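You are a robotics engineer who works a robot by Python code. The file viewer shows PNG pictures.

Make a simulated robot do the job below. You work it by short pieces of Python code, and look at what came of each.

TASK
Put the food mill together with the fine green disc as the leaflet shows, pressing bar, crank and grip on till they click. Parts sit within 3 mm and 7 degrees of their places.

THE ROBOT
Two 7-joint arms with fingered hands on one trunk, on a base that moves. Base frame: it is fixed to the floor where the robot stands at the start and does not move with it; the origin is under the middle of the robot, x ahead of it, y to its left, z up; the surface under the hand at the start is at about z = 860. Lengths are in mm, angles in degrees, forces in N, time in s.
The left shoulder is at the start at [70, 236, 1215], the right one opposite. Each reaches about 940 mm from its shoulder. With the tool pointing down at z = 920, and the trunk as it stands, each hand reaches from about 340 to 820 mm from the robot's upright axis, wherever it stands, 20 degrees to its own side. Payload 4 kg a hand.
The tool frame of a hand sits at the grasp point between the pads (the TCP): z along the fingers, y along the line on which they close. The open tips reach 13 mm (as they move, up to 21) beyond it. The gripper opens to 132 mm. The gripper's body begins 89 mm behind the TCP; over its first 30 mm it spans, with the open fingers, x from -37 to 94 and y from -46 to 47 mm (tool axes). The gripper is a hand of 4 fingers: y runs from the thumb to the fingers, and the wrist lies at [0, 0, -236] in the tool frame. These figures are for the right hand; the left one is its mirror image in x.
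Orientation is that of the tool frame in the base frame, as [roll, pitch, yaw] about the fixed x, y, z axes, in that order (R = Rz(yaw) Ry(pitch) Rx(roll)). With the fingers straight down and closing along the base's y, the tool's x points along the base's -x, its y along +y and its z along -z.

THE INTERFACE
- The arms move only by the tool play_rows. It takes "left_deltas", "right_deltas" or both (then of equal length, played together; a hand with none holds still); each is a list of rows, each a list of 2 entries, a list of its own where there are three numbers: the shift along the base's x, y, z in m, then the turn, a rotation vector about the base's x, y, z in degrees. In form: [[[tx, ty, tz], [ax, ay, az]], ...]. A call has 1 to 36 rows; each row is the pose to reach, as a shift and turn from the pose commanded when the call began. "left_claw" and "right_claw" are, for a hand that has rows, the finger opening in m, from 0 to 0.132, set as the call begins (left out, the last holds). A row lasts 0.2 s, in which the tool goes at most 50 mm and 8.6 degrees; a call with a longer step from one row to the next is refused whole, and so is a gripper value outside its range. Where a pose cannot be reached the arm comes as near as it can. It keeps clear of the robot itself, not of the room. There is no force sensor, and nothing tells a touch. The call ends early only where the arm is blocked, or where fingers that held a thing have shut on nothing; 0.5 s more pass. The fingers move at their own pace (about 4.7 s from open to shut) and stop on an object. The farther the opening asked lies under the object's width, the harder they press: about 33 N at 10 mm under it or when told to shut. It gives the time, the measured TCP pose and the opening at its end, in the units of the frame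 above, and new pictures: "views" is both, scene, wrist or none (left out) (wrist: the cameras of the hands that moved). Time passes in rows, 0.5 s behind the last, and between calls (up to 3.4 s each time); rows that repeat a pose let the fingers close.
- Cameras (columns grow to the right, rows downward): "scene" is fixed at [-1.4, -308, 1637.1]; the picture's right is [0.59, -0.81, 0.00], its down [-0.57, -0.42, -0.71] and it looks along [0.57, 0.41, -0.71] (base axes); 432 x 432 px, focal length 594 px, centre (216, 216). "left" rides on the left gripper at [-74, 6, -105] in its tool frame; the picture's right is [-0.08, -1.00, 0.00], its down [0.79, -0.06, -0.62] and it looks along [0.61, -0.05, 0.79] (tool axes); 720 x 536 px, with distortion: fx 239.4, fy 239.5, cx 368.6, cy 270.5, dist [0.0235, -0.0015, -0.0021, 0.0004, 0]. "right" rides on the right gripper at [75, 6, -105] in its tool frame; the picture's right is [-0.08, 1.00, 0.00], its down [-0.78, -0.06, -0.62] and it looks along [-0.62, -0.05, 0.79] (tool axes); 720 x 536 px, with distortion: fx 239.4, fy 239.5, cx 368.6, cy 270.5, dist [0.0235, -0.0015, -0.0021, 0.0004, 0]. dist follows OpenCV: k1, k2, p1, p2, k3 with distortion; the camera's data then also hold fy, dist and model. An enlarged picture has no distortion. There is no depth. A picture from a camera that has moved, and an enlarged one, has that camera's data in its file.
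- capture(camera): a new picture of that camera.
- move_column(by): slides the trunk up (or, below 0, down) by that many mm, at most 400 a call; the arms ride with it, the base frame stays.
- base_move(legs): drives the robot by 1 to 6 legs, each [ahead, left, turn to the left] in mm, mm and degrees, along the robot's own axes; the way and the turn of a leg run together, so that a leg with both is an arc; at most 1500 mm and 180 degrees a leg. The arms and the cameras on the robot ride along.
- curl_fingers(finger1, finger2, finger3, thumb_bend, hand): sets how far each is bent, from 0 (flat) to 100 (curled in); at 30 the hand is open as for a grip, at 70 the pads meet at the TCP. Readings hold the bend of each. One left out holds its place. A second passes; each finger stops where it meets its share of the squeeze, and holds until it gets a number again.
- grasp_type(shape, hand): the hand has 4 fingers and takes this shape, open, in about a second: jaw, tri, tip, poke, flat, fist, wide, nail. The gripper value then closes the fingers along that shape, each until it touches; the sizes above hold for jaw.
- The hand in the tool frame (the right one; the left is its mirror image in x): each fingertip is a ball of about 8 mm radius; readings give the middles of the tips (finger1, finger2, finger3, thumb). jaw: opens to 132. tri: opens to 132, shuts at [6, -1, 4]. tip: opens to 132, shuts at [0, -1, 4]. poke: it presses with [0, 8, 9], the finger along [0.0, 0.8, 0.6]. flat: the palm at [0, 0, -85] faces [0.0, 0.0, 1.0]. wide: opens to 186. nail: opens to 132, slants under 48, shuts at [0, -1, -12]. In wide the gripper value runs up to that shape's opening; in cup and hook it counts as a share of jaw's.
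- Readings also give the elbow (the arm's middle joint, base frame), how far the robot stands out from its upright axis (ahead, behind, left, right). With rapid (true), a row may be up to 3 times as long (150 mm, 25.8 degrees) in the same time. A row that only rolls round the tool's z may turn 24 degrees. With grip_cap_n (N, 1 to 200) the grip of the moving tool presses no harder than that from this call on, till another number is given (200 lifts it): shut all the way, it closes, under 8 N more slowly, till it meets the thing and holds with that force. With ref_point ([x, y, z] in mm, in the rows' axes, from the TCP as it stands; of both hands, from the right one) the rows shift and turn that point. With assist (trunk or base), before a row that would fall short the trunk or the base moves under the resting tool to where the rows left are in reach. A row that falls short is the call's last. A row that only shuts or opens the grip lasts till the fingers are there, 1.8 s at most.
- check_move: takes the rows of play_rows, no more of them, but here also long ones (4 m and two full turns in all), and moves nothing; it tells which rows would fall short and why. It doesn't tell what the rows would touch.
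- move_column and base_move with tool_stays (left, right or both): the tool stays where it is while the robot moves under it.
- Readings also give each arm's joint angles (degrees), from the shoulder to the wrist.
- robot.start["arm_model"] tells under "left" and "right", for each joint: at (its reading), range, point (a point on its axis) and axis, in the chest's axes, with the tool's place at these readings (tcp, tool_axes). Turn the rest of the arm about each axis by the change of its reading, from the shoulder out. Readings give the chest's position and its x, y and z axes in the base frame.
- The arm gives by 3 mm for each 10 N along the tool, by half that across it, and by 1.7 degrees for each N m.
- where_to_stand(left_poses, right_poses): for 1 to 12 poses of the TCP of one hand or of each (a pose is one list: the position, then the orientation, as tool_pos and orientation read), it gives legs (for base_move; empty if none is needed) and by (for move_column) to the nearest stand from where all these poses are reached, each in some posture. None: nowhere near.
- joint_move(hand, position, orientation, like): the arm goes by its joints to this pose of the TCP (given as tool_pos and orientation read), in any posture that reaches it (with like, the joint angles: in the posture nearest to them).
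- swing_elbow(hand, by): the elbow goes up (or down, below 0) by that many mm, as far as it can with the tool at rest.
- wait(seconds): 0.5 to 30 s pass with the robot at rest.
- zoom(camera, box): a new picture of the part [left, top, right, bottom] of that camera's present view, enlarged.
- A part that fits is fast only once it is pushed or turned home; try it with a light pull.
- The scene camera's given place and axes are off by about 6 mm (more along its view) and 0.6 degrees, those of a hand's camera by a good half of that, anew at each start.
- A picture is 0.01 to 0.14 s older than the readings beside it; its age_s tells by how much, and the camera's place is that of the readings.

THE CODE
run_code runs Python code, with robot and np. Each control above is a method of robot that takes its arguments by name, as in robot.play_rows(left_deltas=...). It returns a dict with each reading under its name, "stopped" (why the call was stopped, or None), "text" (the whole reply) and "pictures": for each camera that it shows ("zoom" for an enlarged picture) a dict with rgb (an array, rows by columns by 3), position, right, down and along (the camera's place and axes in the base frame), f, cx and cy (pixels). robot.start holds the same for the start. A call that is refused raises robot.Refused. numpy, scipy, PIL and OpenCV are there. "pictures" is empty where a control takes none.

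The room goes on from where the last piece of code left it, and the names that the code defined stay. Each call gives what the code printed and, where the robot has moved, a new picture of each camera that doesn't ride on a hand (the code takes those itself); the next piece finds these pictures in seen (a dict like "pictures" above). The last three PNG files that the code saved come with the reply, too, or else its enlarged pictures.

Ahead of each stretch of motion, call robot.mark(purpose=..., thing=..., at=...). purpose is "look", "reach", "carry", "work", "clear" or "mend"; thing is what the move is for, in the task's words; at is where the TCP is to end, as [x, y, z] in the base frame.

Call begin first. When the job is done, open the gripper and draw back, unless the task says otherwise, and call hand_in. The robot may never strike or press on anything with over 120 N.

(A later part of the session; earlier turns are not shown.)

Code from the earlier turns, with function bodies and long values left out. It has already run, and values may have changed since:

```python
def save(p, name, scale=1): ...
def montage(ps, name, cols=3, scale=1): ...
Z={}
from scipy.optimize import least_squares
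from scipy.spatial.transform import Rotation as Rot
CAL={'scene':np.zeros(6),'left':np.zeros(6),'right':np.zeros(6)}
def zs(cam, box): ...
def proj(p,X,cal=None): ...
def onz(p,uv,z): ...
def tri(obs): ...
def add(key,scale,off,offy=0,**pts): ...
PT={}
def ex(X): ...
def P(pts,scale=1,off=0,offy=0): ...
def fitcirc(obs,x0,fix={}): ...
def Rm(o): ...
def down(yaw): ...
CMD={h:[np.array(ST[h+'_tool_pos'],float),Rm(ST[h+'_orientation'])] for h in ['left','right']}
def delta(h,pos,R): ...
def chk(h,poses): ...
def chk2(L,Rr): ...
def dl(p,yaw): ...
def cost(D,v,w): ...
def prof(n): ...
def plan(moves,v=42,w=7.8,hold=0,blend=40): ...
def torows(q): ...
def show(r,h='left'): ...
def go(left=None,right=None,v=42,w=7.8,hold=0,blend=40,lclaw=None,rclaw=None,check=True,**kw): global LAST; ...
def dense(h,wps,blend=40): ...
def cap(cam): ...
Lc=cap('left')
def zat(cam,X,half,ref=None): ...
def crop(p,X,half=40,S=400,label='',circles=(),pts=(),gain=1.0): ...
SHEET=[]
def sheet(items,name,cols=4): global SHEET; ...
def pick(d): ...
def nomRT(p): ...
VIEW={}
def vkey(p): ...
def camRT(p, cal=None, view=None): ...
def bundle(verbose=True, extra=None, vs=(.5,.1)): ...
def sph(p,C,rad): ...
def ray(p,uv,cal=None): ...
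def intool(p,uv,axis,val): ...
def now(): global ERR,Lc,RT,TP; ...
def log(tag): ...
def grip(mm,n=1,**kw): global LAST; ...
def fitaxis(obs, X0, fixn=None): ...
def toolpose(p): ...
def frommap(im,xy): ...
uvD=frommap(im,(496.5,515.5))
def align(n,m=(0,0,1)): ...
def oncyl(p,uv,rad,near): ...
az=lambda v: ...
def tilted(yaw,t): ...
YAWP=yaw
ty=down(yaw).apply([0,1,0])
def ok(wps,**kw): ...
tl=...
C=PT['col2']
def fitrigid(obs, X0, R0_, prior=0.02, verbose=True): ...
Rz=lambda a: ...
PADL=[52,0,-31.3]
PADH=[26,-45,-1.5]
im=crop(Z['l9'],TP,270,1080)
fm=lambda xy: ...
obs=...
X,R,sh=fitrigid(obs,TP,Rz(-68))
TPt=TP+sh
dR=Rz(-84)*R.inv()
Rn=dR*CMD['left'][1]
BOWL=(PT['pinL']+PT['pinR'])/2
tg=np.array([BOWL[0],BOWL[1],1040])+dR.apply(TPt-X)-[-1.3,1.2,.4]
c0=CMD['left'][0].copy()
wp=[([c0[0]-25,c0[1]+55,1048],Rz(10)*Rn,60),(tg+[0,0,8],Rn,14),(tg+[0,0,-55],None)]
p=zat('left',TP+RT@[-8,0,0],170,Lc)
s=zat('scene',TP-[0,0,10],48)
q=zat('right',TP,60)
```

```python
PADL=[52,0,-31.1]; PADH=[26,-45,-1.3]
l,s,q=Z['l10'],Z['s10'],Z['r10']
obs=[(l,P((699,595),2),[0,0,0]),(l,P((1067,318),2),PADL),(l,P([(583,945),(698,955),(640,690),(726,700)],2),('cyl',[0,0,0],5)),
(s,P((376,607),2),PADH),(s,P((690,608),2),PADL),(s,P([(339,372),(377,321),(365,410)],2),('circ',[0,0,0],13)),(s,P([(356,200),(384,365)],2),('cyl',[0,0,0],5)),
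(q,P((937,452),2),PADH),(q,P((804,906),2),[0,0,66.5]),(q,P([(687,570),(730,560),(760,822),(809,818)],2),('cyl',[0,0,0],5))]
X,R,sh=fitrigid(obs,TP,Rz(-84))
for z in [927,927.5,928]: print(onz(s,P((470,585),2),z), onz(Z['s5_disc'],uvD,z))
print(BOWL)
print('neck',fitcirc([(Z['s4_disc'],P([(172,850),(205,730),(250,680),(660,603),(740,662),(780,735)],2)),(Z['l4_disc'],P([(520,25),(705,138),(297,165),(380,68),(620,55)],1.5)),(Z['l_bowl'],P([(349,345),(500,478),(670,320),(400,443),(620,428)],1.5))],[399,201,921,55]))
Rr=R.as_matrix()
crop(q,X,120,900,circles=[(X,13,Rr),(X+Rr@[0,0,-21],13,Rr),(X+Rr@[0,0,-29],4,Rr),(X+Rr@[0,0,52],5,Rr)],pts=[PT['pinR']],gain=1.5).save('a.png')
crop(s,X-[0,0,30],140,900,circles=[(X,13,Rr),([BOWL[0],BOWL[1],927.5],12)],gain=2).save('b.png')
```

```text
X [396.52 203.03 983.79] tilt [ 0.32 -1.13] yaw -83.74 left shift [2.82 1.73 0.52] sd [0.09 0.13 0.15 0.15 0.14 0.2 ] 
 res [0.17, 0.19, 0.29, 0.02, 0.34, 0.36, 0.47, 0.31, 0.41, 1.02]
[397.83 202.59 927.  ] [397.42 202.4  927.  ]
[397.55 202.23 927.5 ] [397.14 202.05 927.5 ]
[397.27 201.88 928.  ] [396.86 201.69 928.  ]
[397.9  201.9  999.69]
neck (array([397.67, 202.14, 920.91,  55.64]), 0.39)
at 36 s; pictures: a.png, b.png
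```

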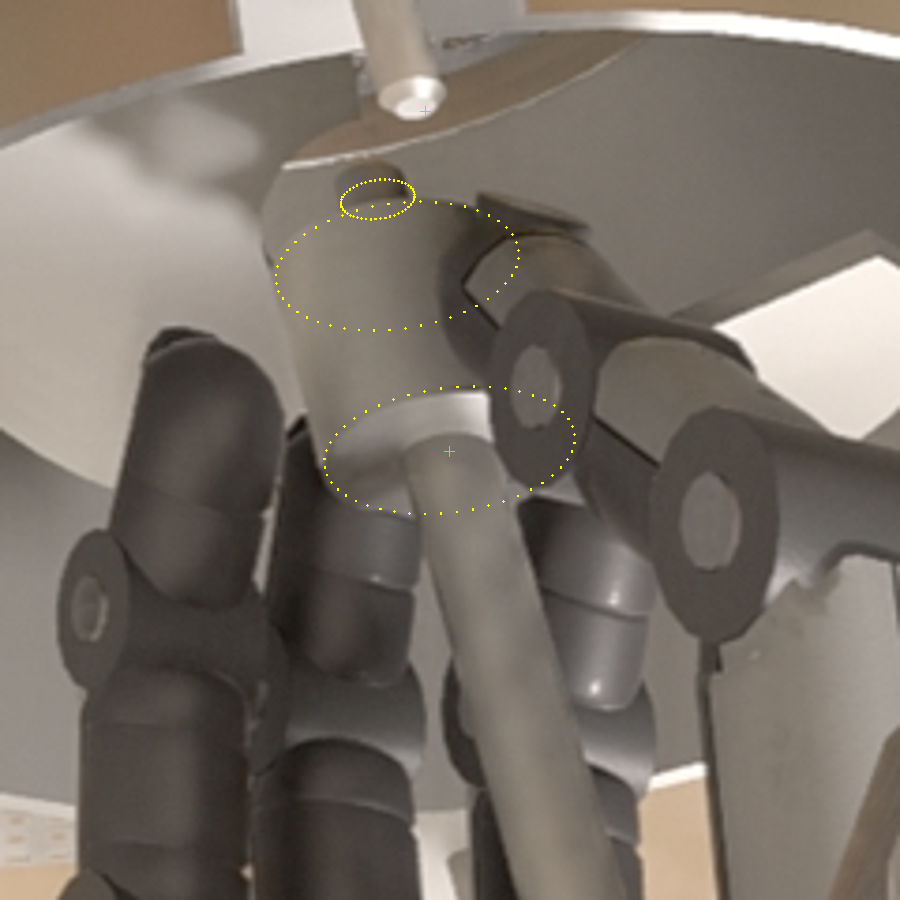

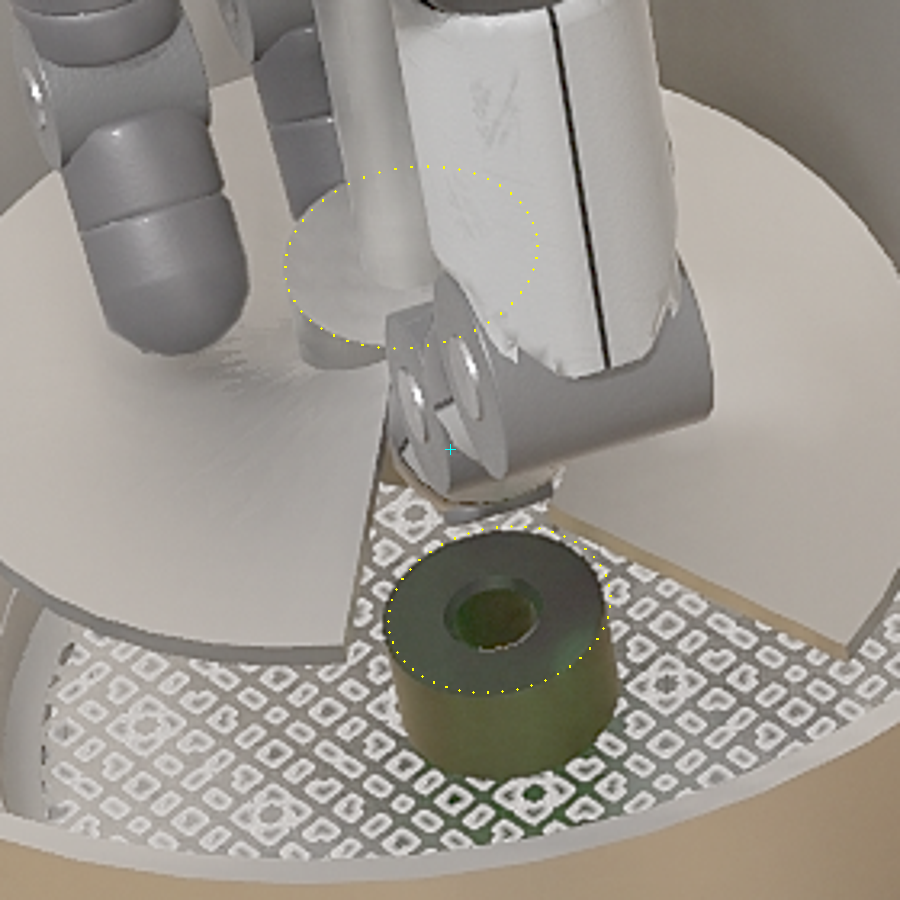

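```python
Z['l10_pinR']=zat('left',PT['pinR'],60,Lc); Z['l10_pinL']=zat('left',PT['pinL'],60,Lc)
sheet([('l10_pinR','pinR',100),('l10_pinL','pinL',60),('r10','pinR',25)],'a.png',3)
print('rim outer',fitcirc([(Z['s_bowl'],P([(88,335),(420,98),(674,270),(340,520),(590,152),(540,467)],2)),(Z['l_bowl'],P([(560,157),(246,420),(500,653),(818,370),(750,232)],1.5)),(Z['l4_disc'],P([(13,250),(997,300),(913,0),(82,0),(920,512)],1.5))],[399,201,985,80]))
print('rim inner',fitcirc([(Z['s_bowl'],P([(97,335),(420,105),(664,270),(340,511)],2)),(Z['l_bowl'],P([(560,169),(256,420),(500,645),(808,370)],1.5)),(Z['l4_disc'],P([(33,250),(980,300),(892,0),(108,0)],1.5))],[399,201,985,80]))
```

```text
rim outer (array([397.36, 202.02, 985.49,  85.92]), 0.82)
rim inner (array([397.83, 202.03, 985.54,  83.25]), 0.65)
at 36 s; pictures: a.png
```

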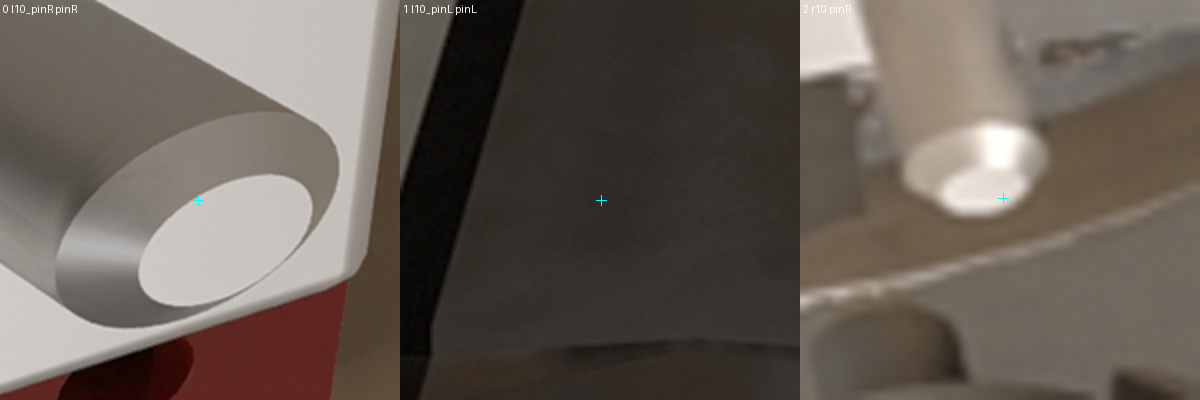

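```python
def suv(i,xy):
    k,n,(x0,y0,sc),ox,oy=SHEET[i]; return np.array([x0+(xy[0]-ox+.5)/sc,y0+(xy[1]-oy+.5)/sc])
def register(obs,vs=(.9,.12)):
    k=vkey(obs[0][0]); sig=np.array([vs[0]]*3+[vs[1]]*3)
    def res(v):
        VIEW[k]=v; out=[]
        for p,uv,m in obs:
            t,d=ray(p,np.atleast_2d(uv))
            if isinstance(m[0],str):
                Cc=np.array(m[1],float); Y=t+d*((Cc[2]-t[2])/d[:,2])[:,None]; out.append((np.linalg.norm(Y-Cc,axis=1)-m[2])*.4)
            else: out.append(np.cross(np.array(m)-t,d).ravel())
        res.parts=out
        return np.concatenate([o/.15 for o in out]+[v/sig])
    s_=least_squares(res,np.zeros(6)); res(s_.x); print('reg',k[0],s_.x,[round(float(np.abs(o).max()),2) for o in res.parts])
B2=[397.8,202.0]
register([(Z['l10_pinR'],suv(0,(225,240)),PT['pinR']),(l,P([(1084,290),(1040,460),(935,558),(1020,100),(900,3),(580,5),(470,105),(422,205)],2),('c',B2+[920.9],55.6)),(l,P([(800,957),(1000,932),(520,928),(1310,752),(1420,602),(1372,2),(1435,130)],2),('c',B2+[985.6],83.25))])
register([(q,suv(2,(983,191)),PT['pinR'])])
X,R,sh=fitrigid(obs,TP,Rz(-84))
now()
print('pin tip',X+R.apply([0,0,-32]))
```

```text
reg left [-1.48 -0.68 -0.8   0.01 -0.08 -0.05] [0.12, 0.56, 0.66]
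reg right [ 0.28  0.07 -0.12 -0.02  0.05 -0.01] [0.01]
X [395.93 202.35 984.67] tilt [ 0.28 -1.19] yaw -83.69 left shift [ 0.71 -0.07  1.13] sd [0.09 0.13 0.15 0.15 0.14 0.2 ] 
 res [0.16, 0.19, 0.25, 0.09, 0.27, 0.44, 0.41, 0.32, 0.52, 1.08]
tool [395.05 200.17 983.07] err [-2.73  1.6   0.51] rot err [-0.12  0.02  0.28]
pin tip [395.77 203.01 952.68]
at 36 s; pictures: none, as the robot has not moved
```

```python
c0=CMD['left'][0].copy(); dR=align(R.apply([0,0,1])); Rn=dR*CMD['left'][1]
tg=c0+[1.7,-0.2,-35.5]
r=go(left=[(tg+[0,0,18],Rn,2),(tg,None)],v=6)
now(); log('pad in')
l=zat('left',TP+RT@[-8,0,0],170,Lc); save(l,'a.png',2)
s=zat('scene',TP+[0,0,15],48); save(s,'b.png',2)
q=zat('right',TP+[0,0,35],60); save(q,'c.png',2)
```

```text
t 37.6 stopped None | left [397.2, 198.4, 948.4] [174.4, -3.5, 153.0] cmd [399.48 198.36 947.06] gap 16.6 tips [[-23.2, 10.4, 3.1], [-0.1, 19.8, 5.9], [23.1, 10.6, 2.7], [0.6, -17.5, 3.2]] bend [70.0, 62.0, 69.0, 64.0] q [128.6, 33.8, -126.7, 132.4, -66.4, 15.4, -116.6]
tool [397.42 199.22 948.49] err [-2.06  0.86  1.43] rot err [ 0.1  -0.07 -0.03]
at 38 s; pictures: scene, a.png, b.png, c.png
```

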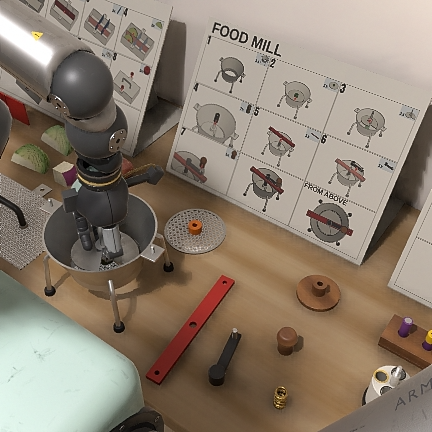

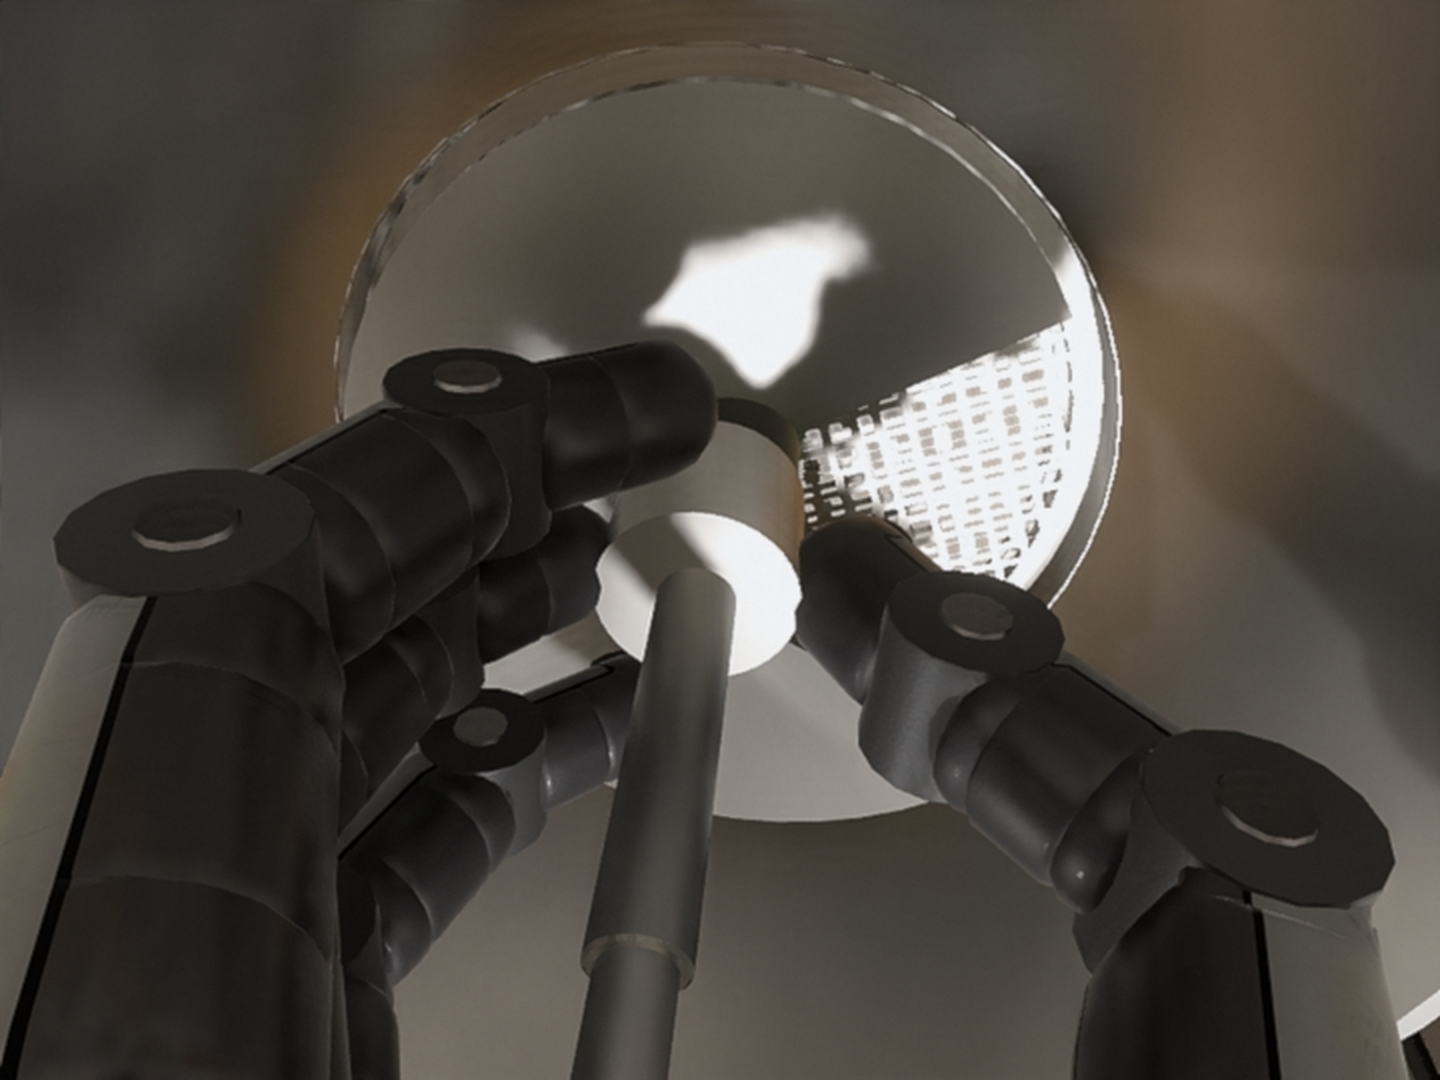

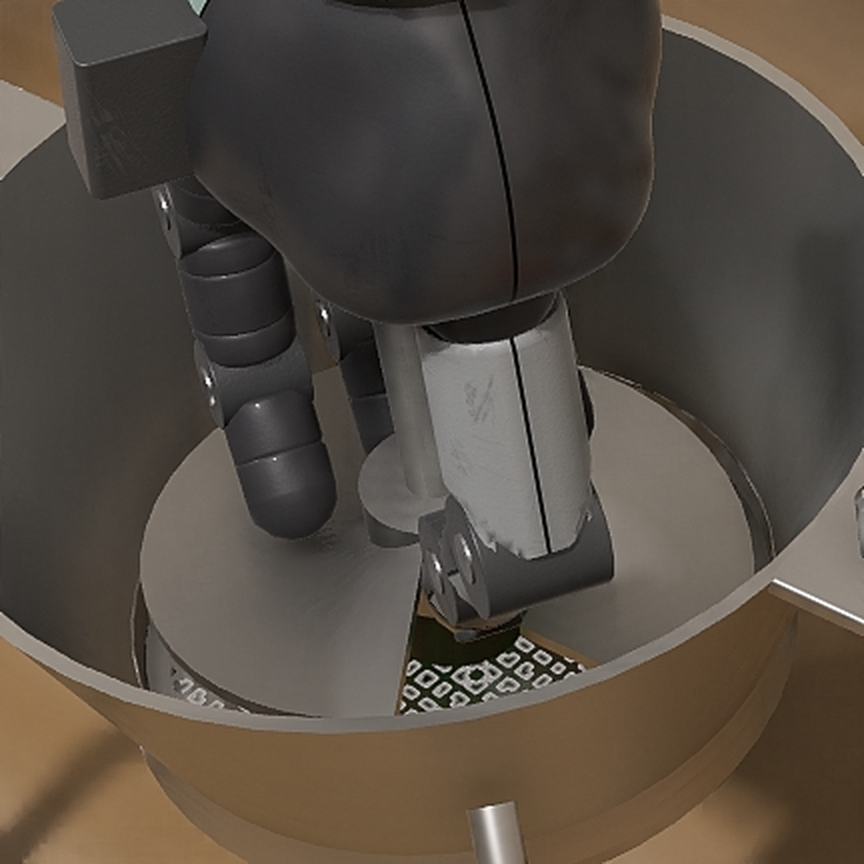

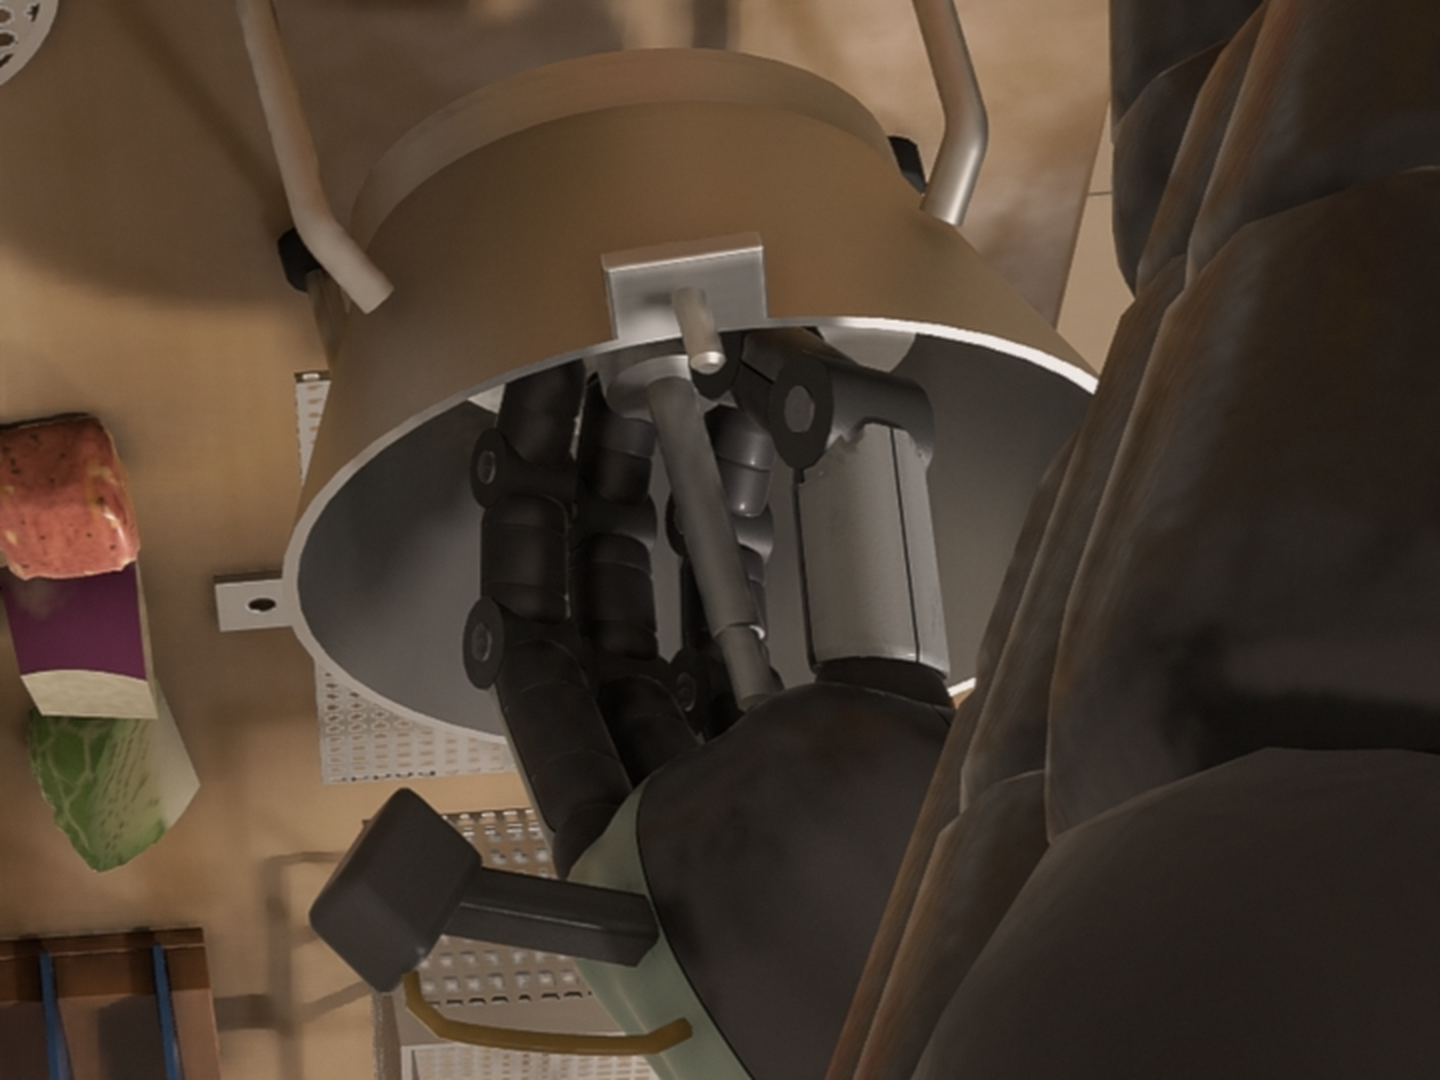

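```python
PT['spring']=np.array([375,-140.5,894.])
Z['s11']=zat('scene',PT['spring'],36); Z['r11']=zat('right',PT['spring']+[20,40,0],60)
Z['r11b']=zat('right',[385,-215,900],90)
SP=PT['spring']
ims=[crop(Z[k],SP-[0,0,15],h,560,k,circles=[(SP,8.75),([SP[0],SP[1],861.5],8.75)],gain=1.2) for k,h in [('s11',90),('r11',70),('l_spring',110)]]
montage(ims,'a.png',3)
sheet([('r11','cpin',25),('r11','barM',25),('r11','chub',50)],'b.png',3)
save(Z['r11b'],'c.png',1.5)
```

```text
at 38 s; pictures: a.png, b.png, c.png
```

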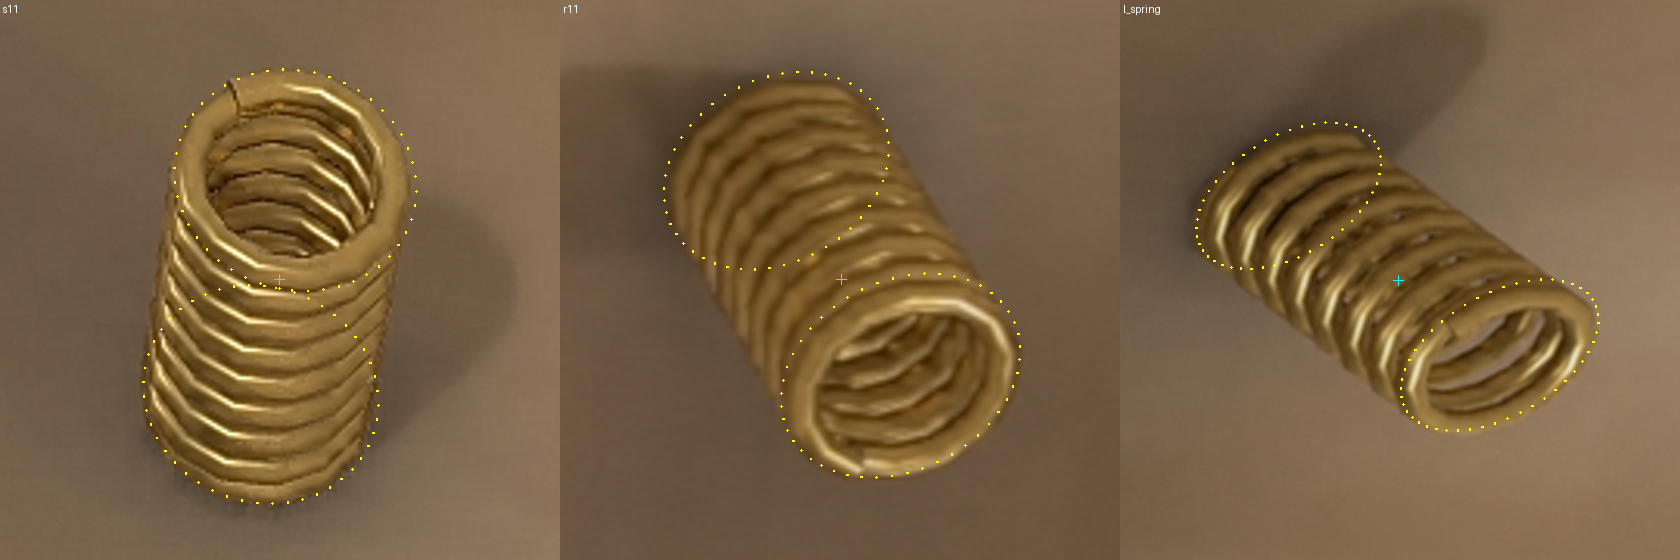

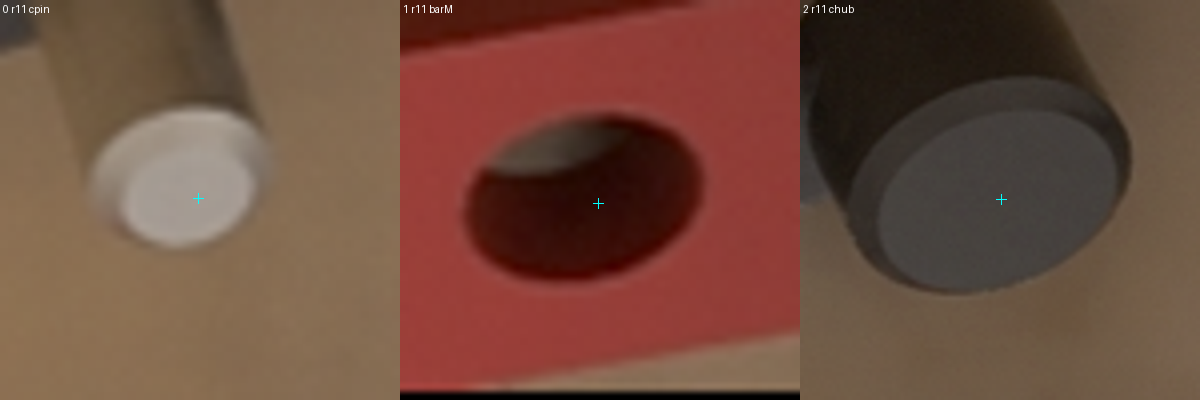

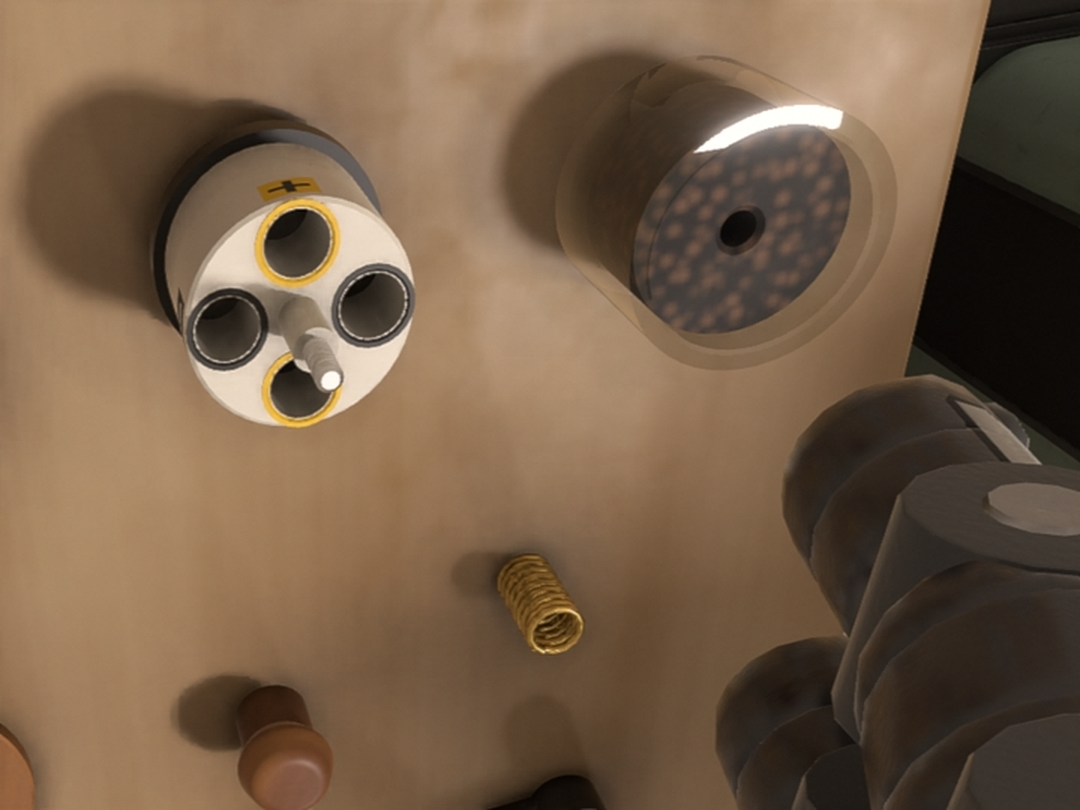

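```python
print(onz(Z['r11b'],P([(265,230),(680,175)],1.5),861))
c0=CMD['left'][0].copy()
Rg=tilted(5,3); ty=down(5).apply([0,1,0])
tg0=np.array([374.9,-140.2,890.5])-ty*0.8
tg=tg0-[-2.3,0.8,1.0]
wp=[([c0[0],c0[1]+1.5,1075],None,40),([tg[0],tg[1]+110,1040],Rg,60),([tg[0],tg[1],950],Rg,25),(tg,None)]
print(ok(wp,v=38))
if ok(wp,v=38):
    robot.mark(purpose='clear',thing='paddle',at=[397,201,1050])
    r=go(left=[(c0+[0,0,-0.8],None)],lclaw=40,hold=4)
    robot.mark(purpose='reach',thing='spring',at=[float(v) for v in tg0])
    r=go(left=wp,v=38)
    now(); log('spring')
    p=zat('left',TP,110,Lc); Z['l12']=p
    crop(p,TP,270,1080,circles=[(SP,8.5),([SP[0],SP[1],862],8.5)],pts=[TP+RT@[0,0.5,4.3]+[0,0,894-TP[2]+4.3]],gain=1.4).save('a.png')
    PT['shaft2']=np.array([397.7,202.1,1014.]); S2=PT['shaft2']
    Z['s12']=zat('scene',S2-[0,0,40],45); Z['r12']=zat('right',S2-[0,0,20],60)
    crop(Z['s12'],S2-[0,0,40],216,900,circles=[(S2,2.6),(S2-[0,0,66.5],13)]).save('b.png')
    sheet([('s12','shaft2',25),('r12','shaft2',25),('r12','pinR',25),('r12','pinL',25)],'c.png')
```

```text
[[ 450.44 -259.48  861.  ]
 [ 340.74 -255.08  861.  ]]
True
t 39.7 stopped None | left [397.7, 198.1, 947.9] [174.5, -3.6, 152.9] cmd [399.48 198.36 946.26] gap 40.0 tips [[-23.6, 27.6, 4.5], [0.5, 28.8, 5.4], [23.1, 28.0, 6.2], [-0.2, -30.3, 4.3]] bend [58.0, 58.0, 58.0, 58.0] q [128.4, 33.6, -126.7, 132.3, -66.3, 15.2, -116.7]
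t 43.7 stopped None | left [374.2, -142.7, 890.5] [176.9, 0.3, -174.9] cmd [ 377.27 -141.8   889.5 ] gap 40.0 tips [[-23.6, 27.6, 4.5], [0.5, 28.8, 5.4], [23.1, 28.0, 6.2], [-0.2, -30.3, 4.3]] bend [58.0, 58.0, 58.0, 58.0] q [114.9, -18.1, -114.0, 96.0, -58.8, 21.4, -60.7]
tool [ 374.19 -141.    889.28] err [-3.08  0.8  -0.22] rot err [ 0.01 -0.19  0.11]
at 44 s; pictures: scene, a.png, b.png, c.png
```

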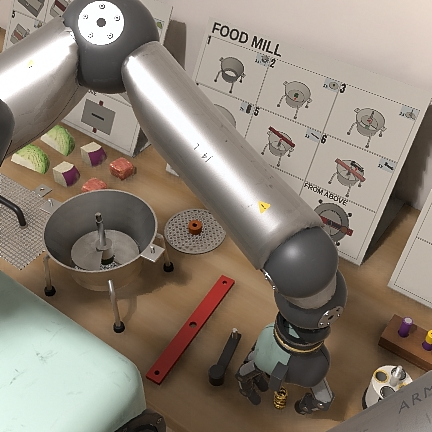

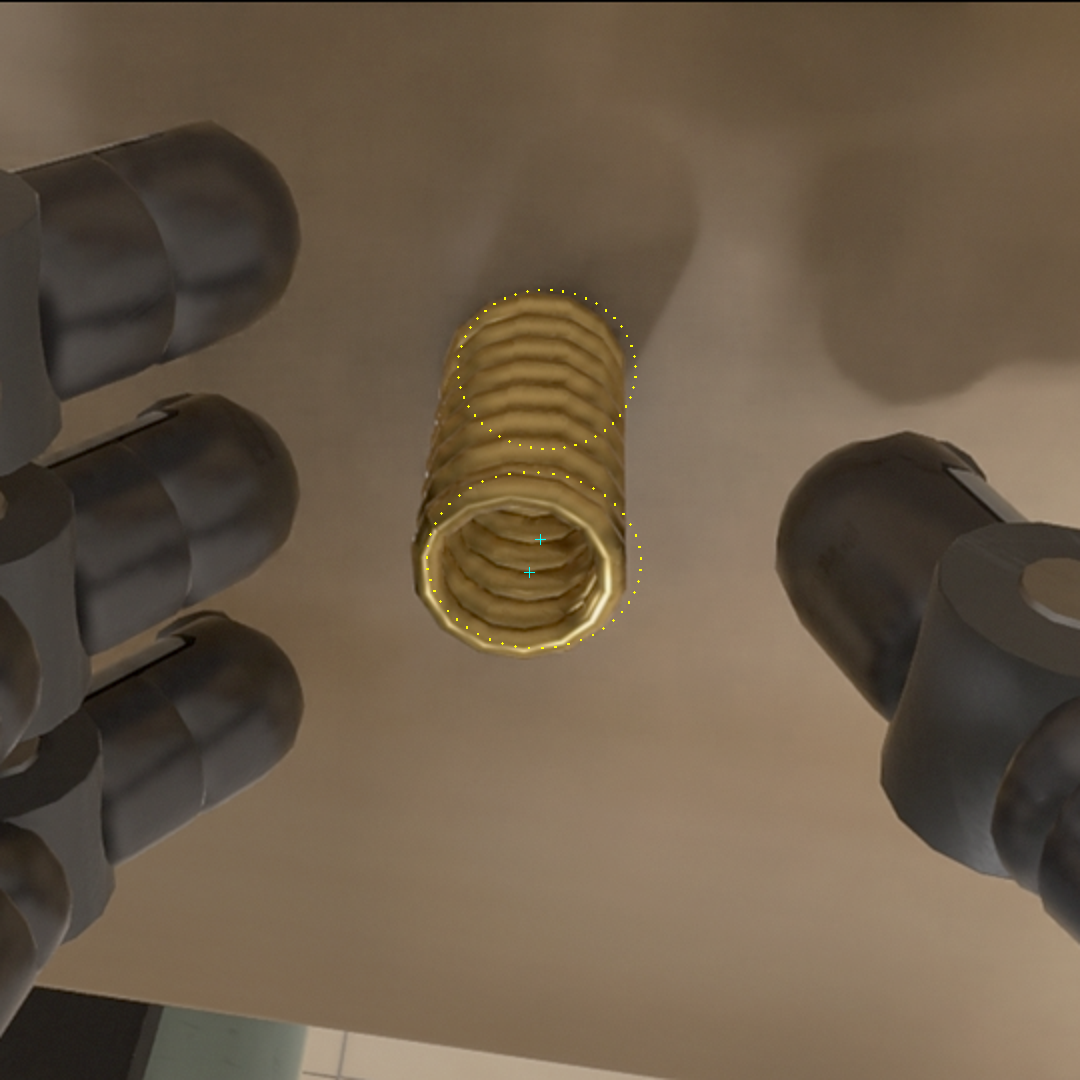

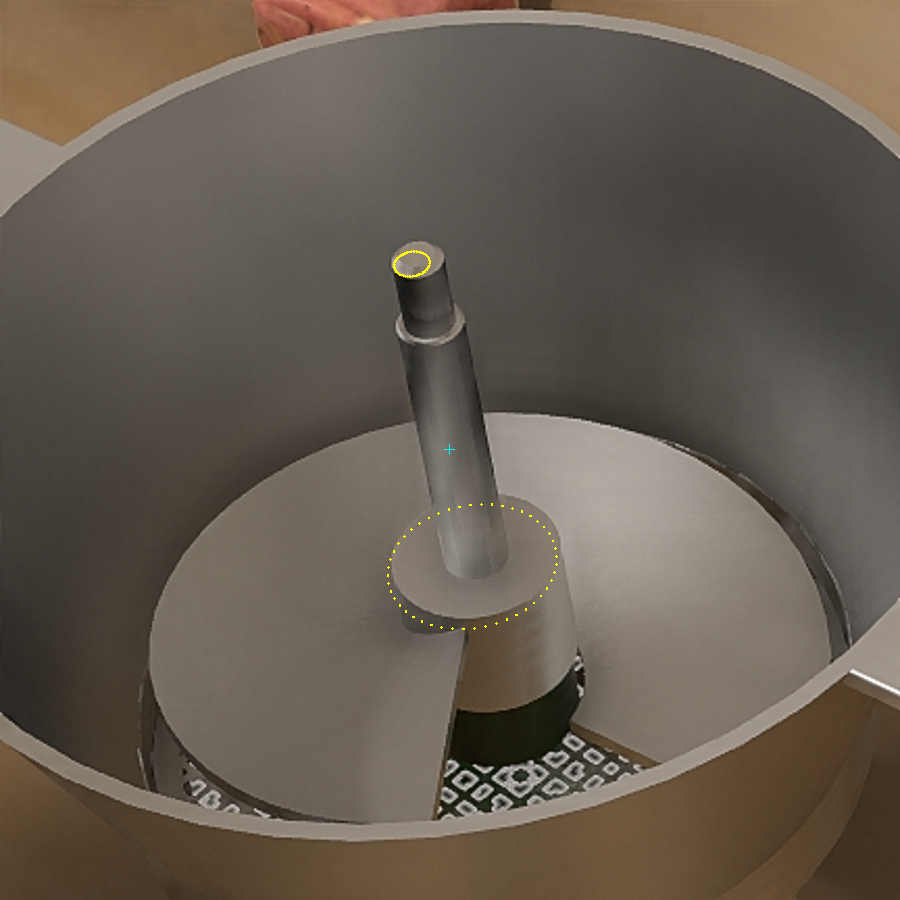

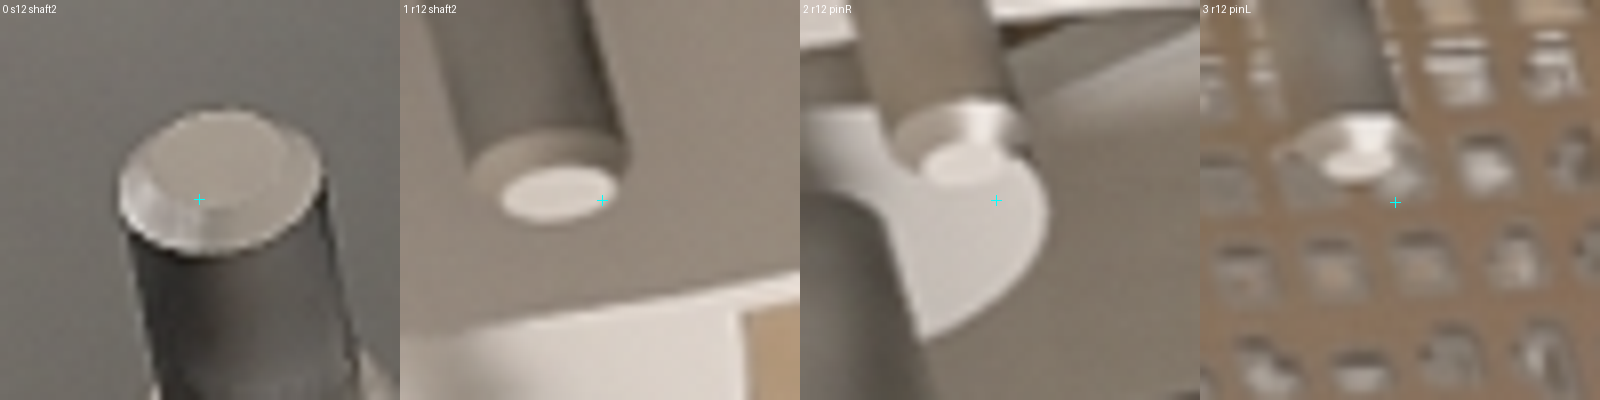

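```python
pick({0:(216,160),1:(560,194),2:(962,165),3:(1358,165)})
bundle(extra=ex,vs=(.8,.1),verbose=False); print(CAL); print(PT['shaft2'],PT['pinL'],PT['pinR'],(PT['pinL']+PT['pinR'])/2)
c0=CMD['left'][0].copy()
r=go(left=[(c0+[0.6,0.7,0],None)],lclaw=4,grip_cap_n=6,hold=8)
now()
p=zat('left',TP,110,Lc)
crop(p,TP,270,1080,circles=[(SP,8.5),([SP[0],SP[1],862],8.5)],gain=1.4).save('a.png')
s=zat('scene',SP,36); crop(s,SP,150,900,circles=[(SP,8.5),([SP[0],SP[1],862],8.5)],gain=1.4).save('b.png')
```

```text
{'scene': array([-3.69, -2.21,  6.77, -0.12, -0.07, -0.15]), 'left': array([-2.4 ,  2.11, -0.35,  0.42,  0.22,  0.04]), 'right': array([-0.28, -2.19,  0.31, -0.26, -0.  , -0.25])}
[ 398.55  201.73 1015.59] [387.95 297.56 999.61] [407.95 106.34 999.6 ] [397.95 201.95 999.61]
t 47.5 stopped None | left [374.9, -141.3, 889.5] [176.9, 0.3, -174.9] cmd [ 377.87 -141.1   889.5 ] gap 10.6 tips [[-23.1, 11.2, 3.9], [0.4, 15.3, 6.2], [22.4, 7.6, 4.1], [0.8, -15.3, 3.4]] bend [69.0, 66.0, 71.0, 66.0] q [114.9, -17.9, -114.0, 96.1, -58.8, 21.4, -60.8]
tool [ 374.33 -141.3   890.24] err [-3.54 -0.21  0.74] rot err [ 0.14 -0.21  0.13]
at 48 s; pictures: scene, a.png, b.png
```

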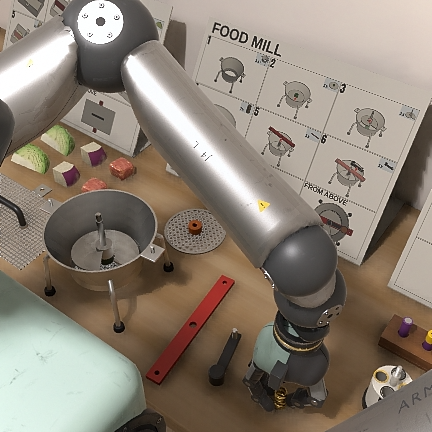

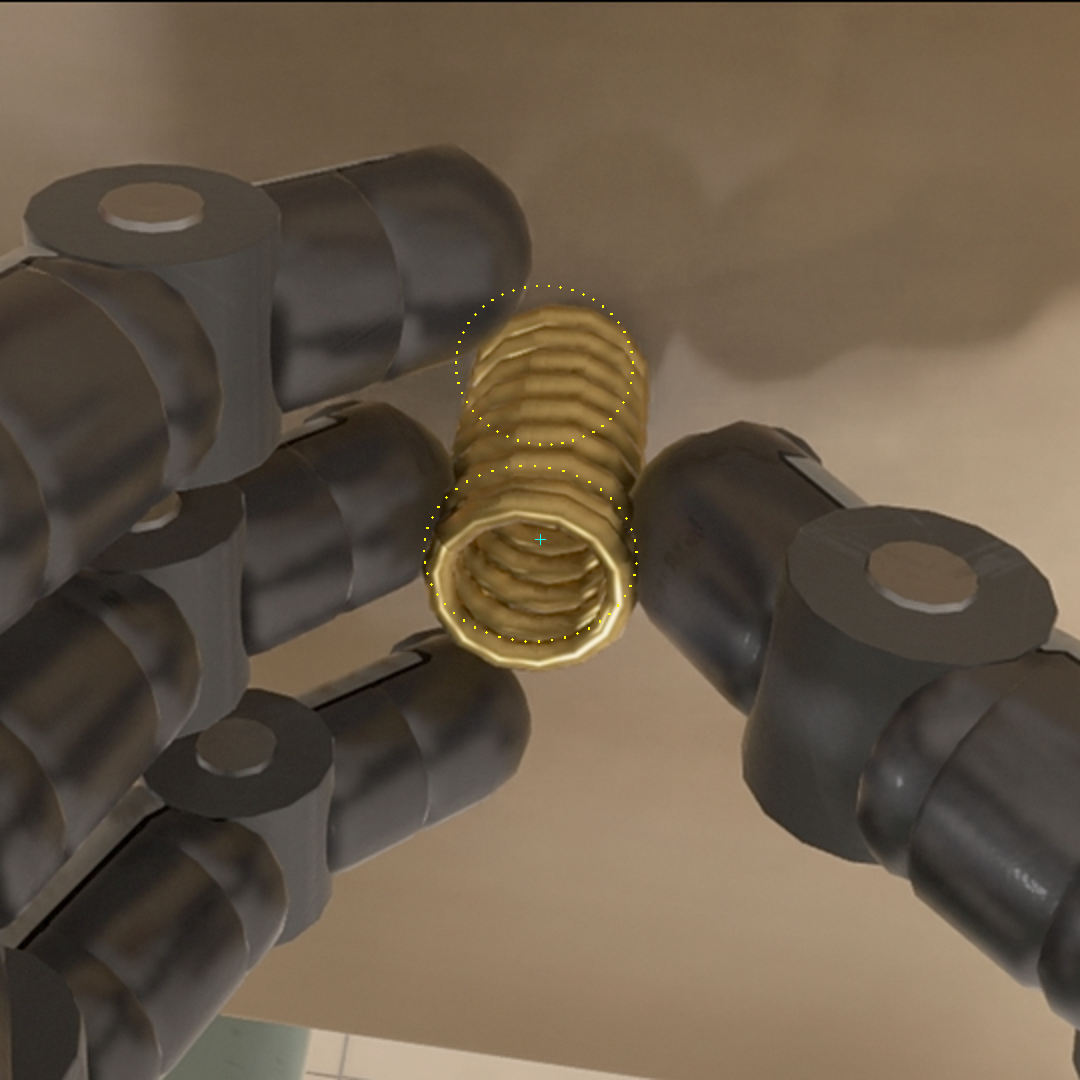

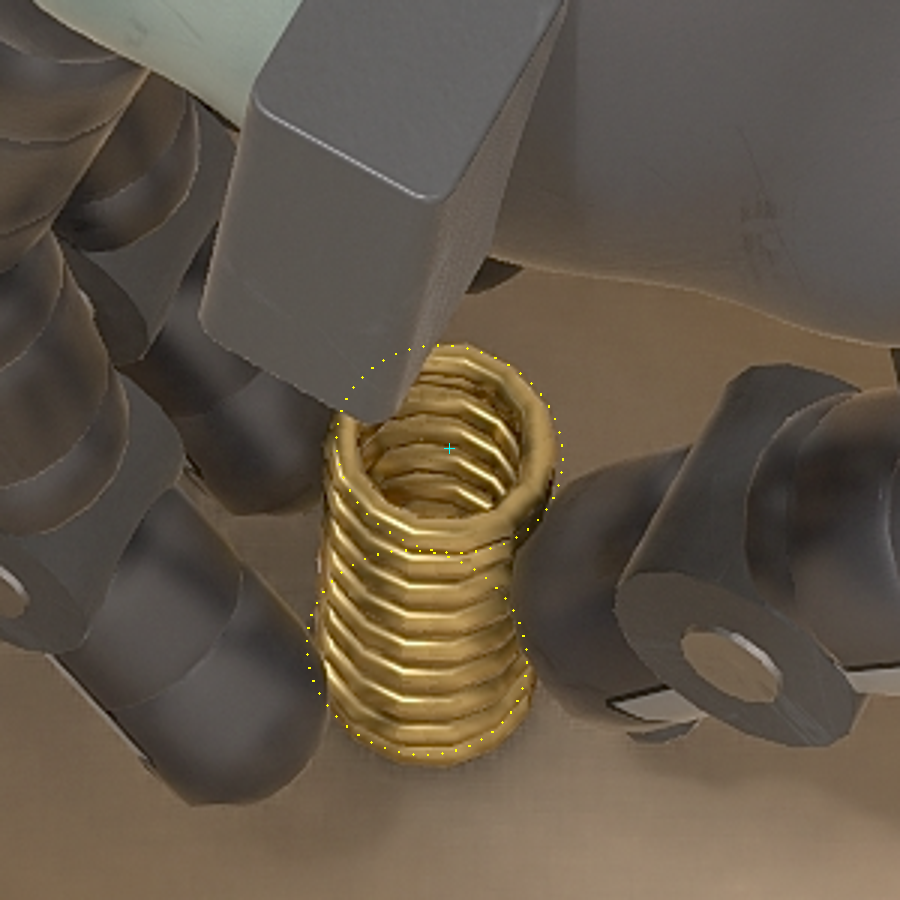

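```python
robot.mark(purpose='carry',thing='spring',at=[398.5,201.5,979])
c0=CMD['left'][0].copy(); Rn=tilted(5,5.5); S2=PT['shaft2']
tg=np.array([S2[0]+.4,S2[1]-.5,1054.5])-[-2.2,1.0,.6]
r=go(left=[(c0+[0,0,45],None,20),([c0[0]+10,c0[1]+170,1062],Rn,70),(tg+[0,0,6],Rn,4),(tg,None)],v=36)
now(); log('spring over')
l=zat('left',TP+RT@[0,0,12],70,Lc); Z['l13']=l; save(l,'a.png',2)
s=zat('scene',TP-[0,0,20],36); Z['s13']=s
q=zat('right',TP-[0,0,35],60); Z['r13']=q
B_=TP-[0,0,28.5]
ims=[crop(s,B_+[0,0,8],100,800,pts=[S2],gain=1.3),crop(q,B_+[0,0,2],80,800,pts=[S2,PT['pinR'],PT['pinL']],gain=1.3)]
montage(ims,'b.png',2)
sheet([('r13','pinR',25),('r13','shaft2',25)],'c.png',2)
```

```text
t 50.7 stopped None | left [398.5, 200.9, 1055.0] [174.8, 0.0, -174.8] cmd [ 401.15  200.23 1053.9 ] gap 8.5 tips [[-22.6, 8.6, 4.9], [0.1, 13.8, 6.5], [22.9, 4.7, 3.3], [0.4, -15.7, 4.0]] bend [70.0, 66.0, 71.0, 66.0] q [143.7, 36.8, -123.4, 130.9, -70.5, 32.6, -89.1]
tool [ 397.02  201.74 1054.78] err [-4.13  1.51  0.88] rot err [-0.31  0.12  0.06]
at 51 s; pictures: scene, a.png, b.png, c.png
```

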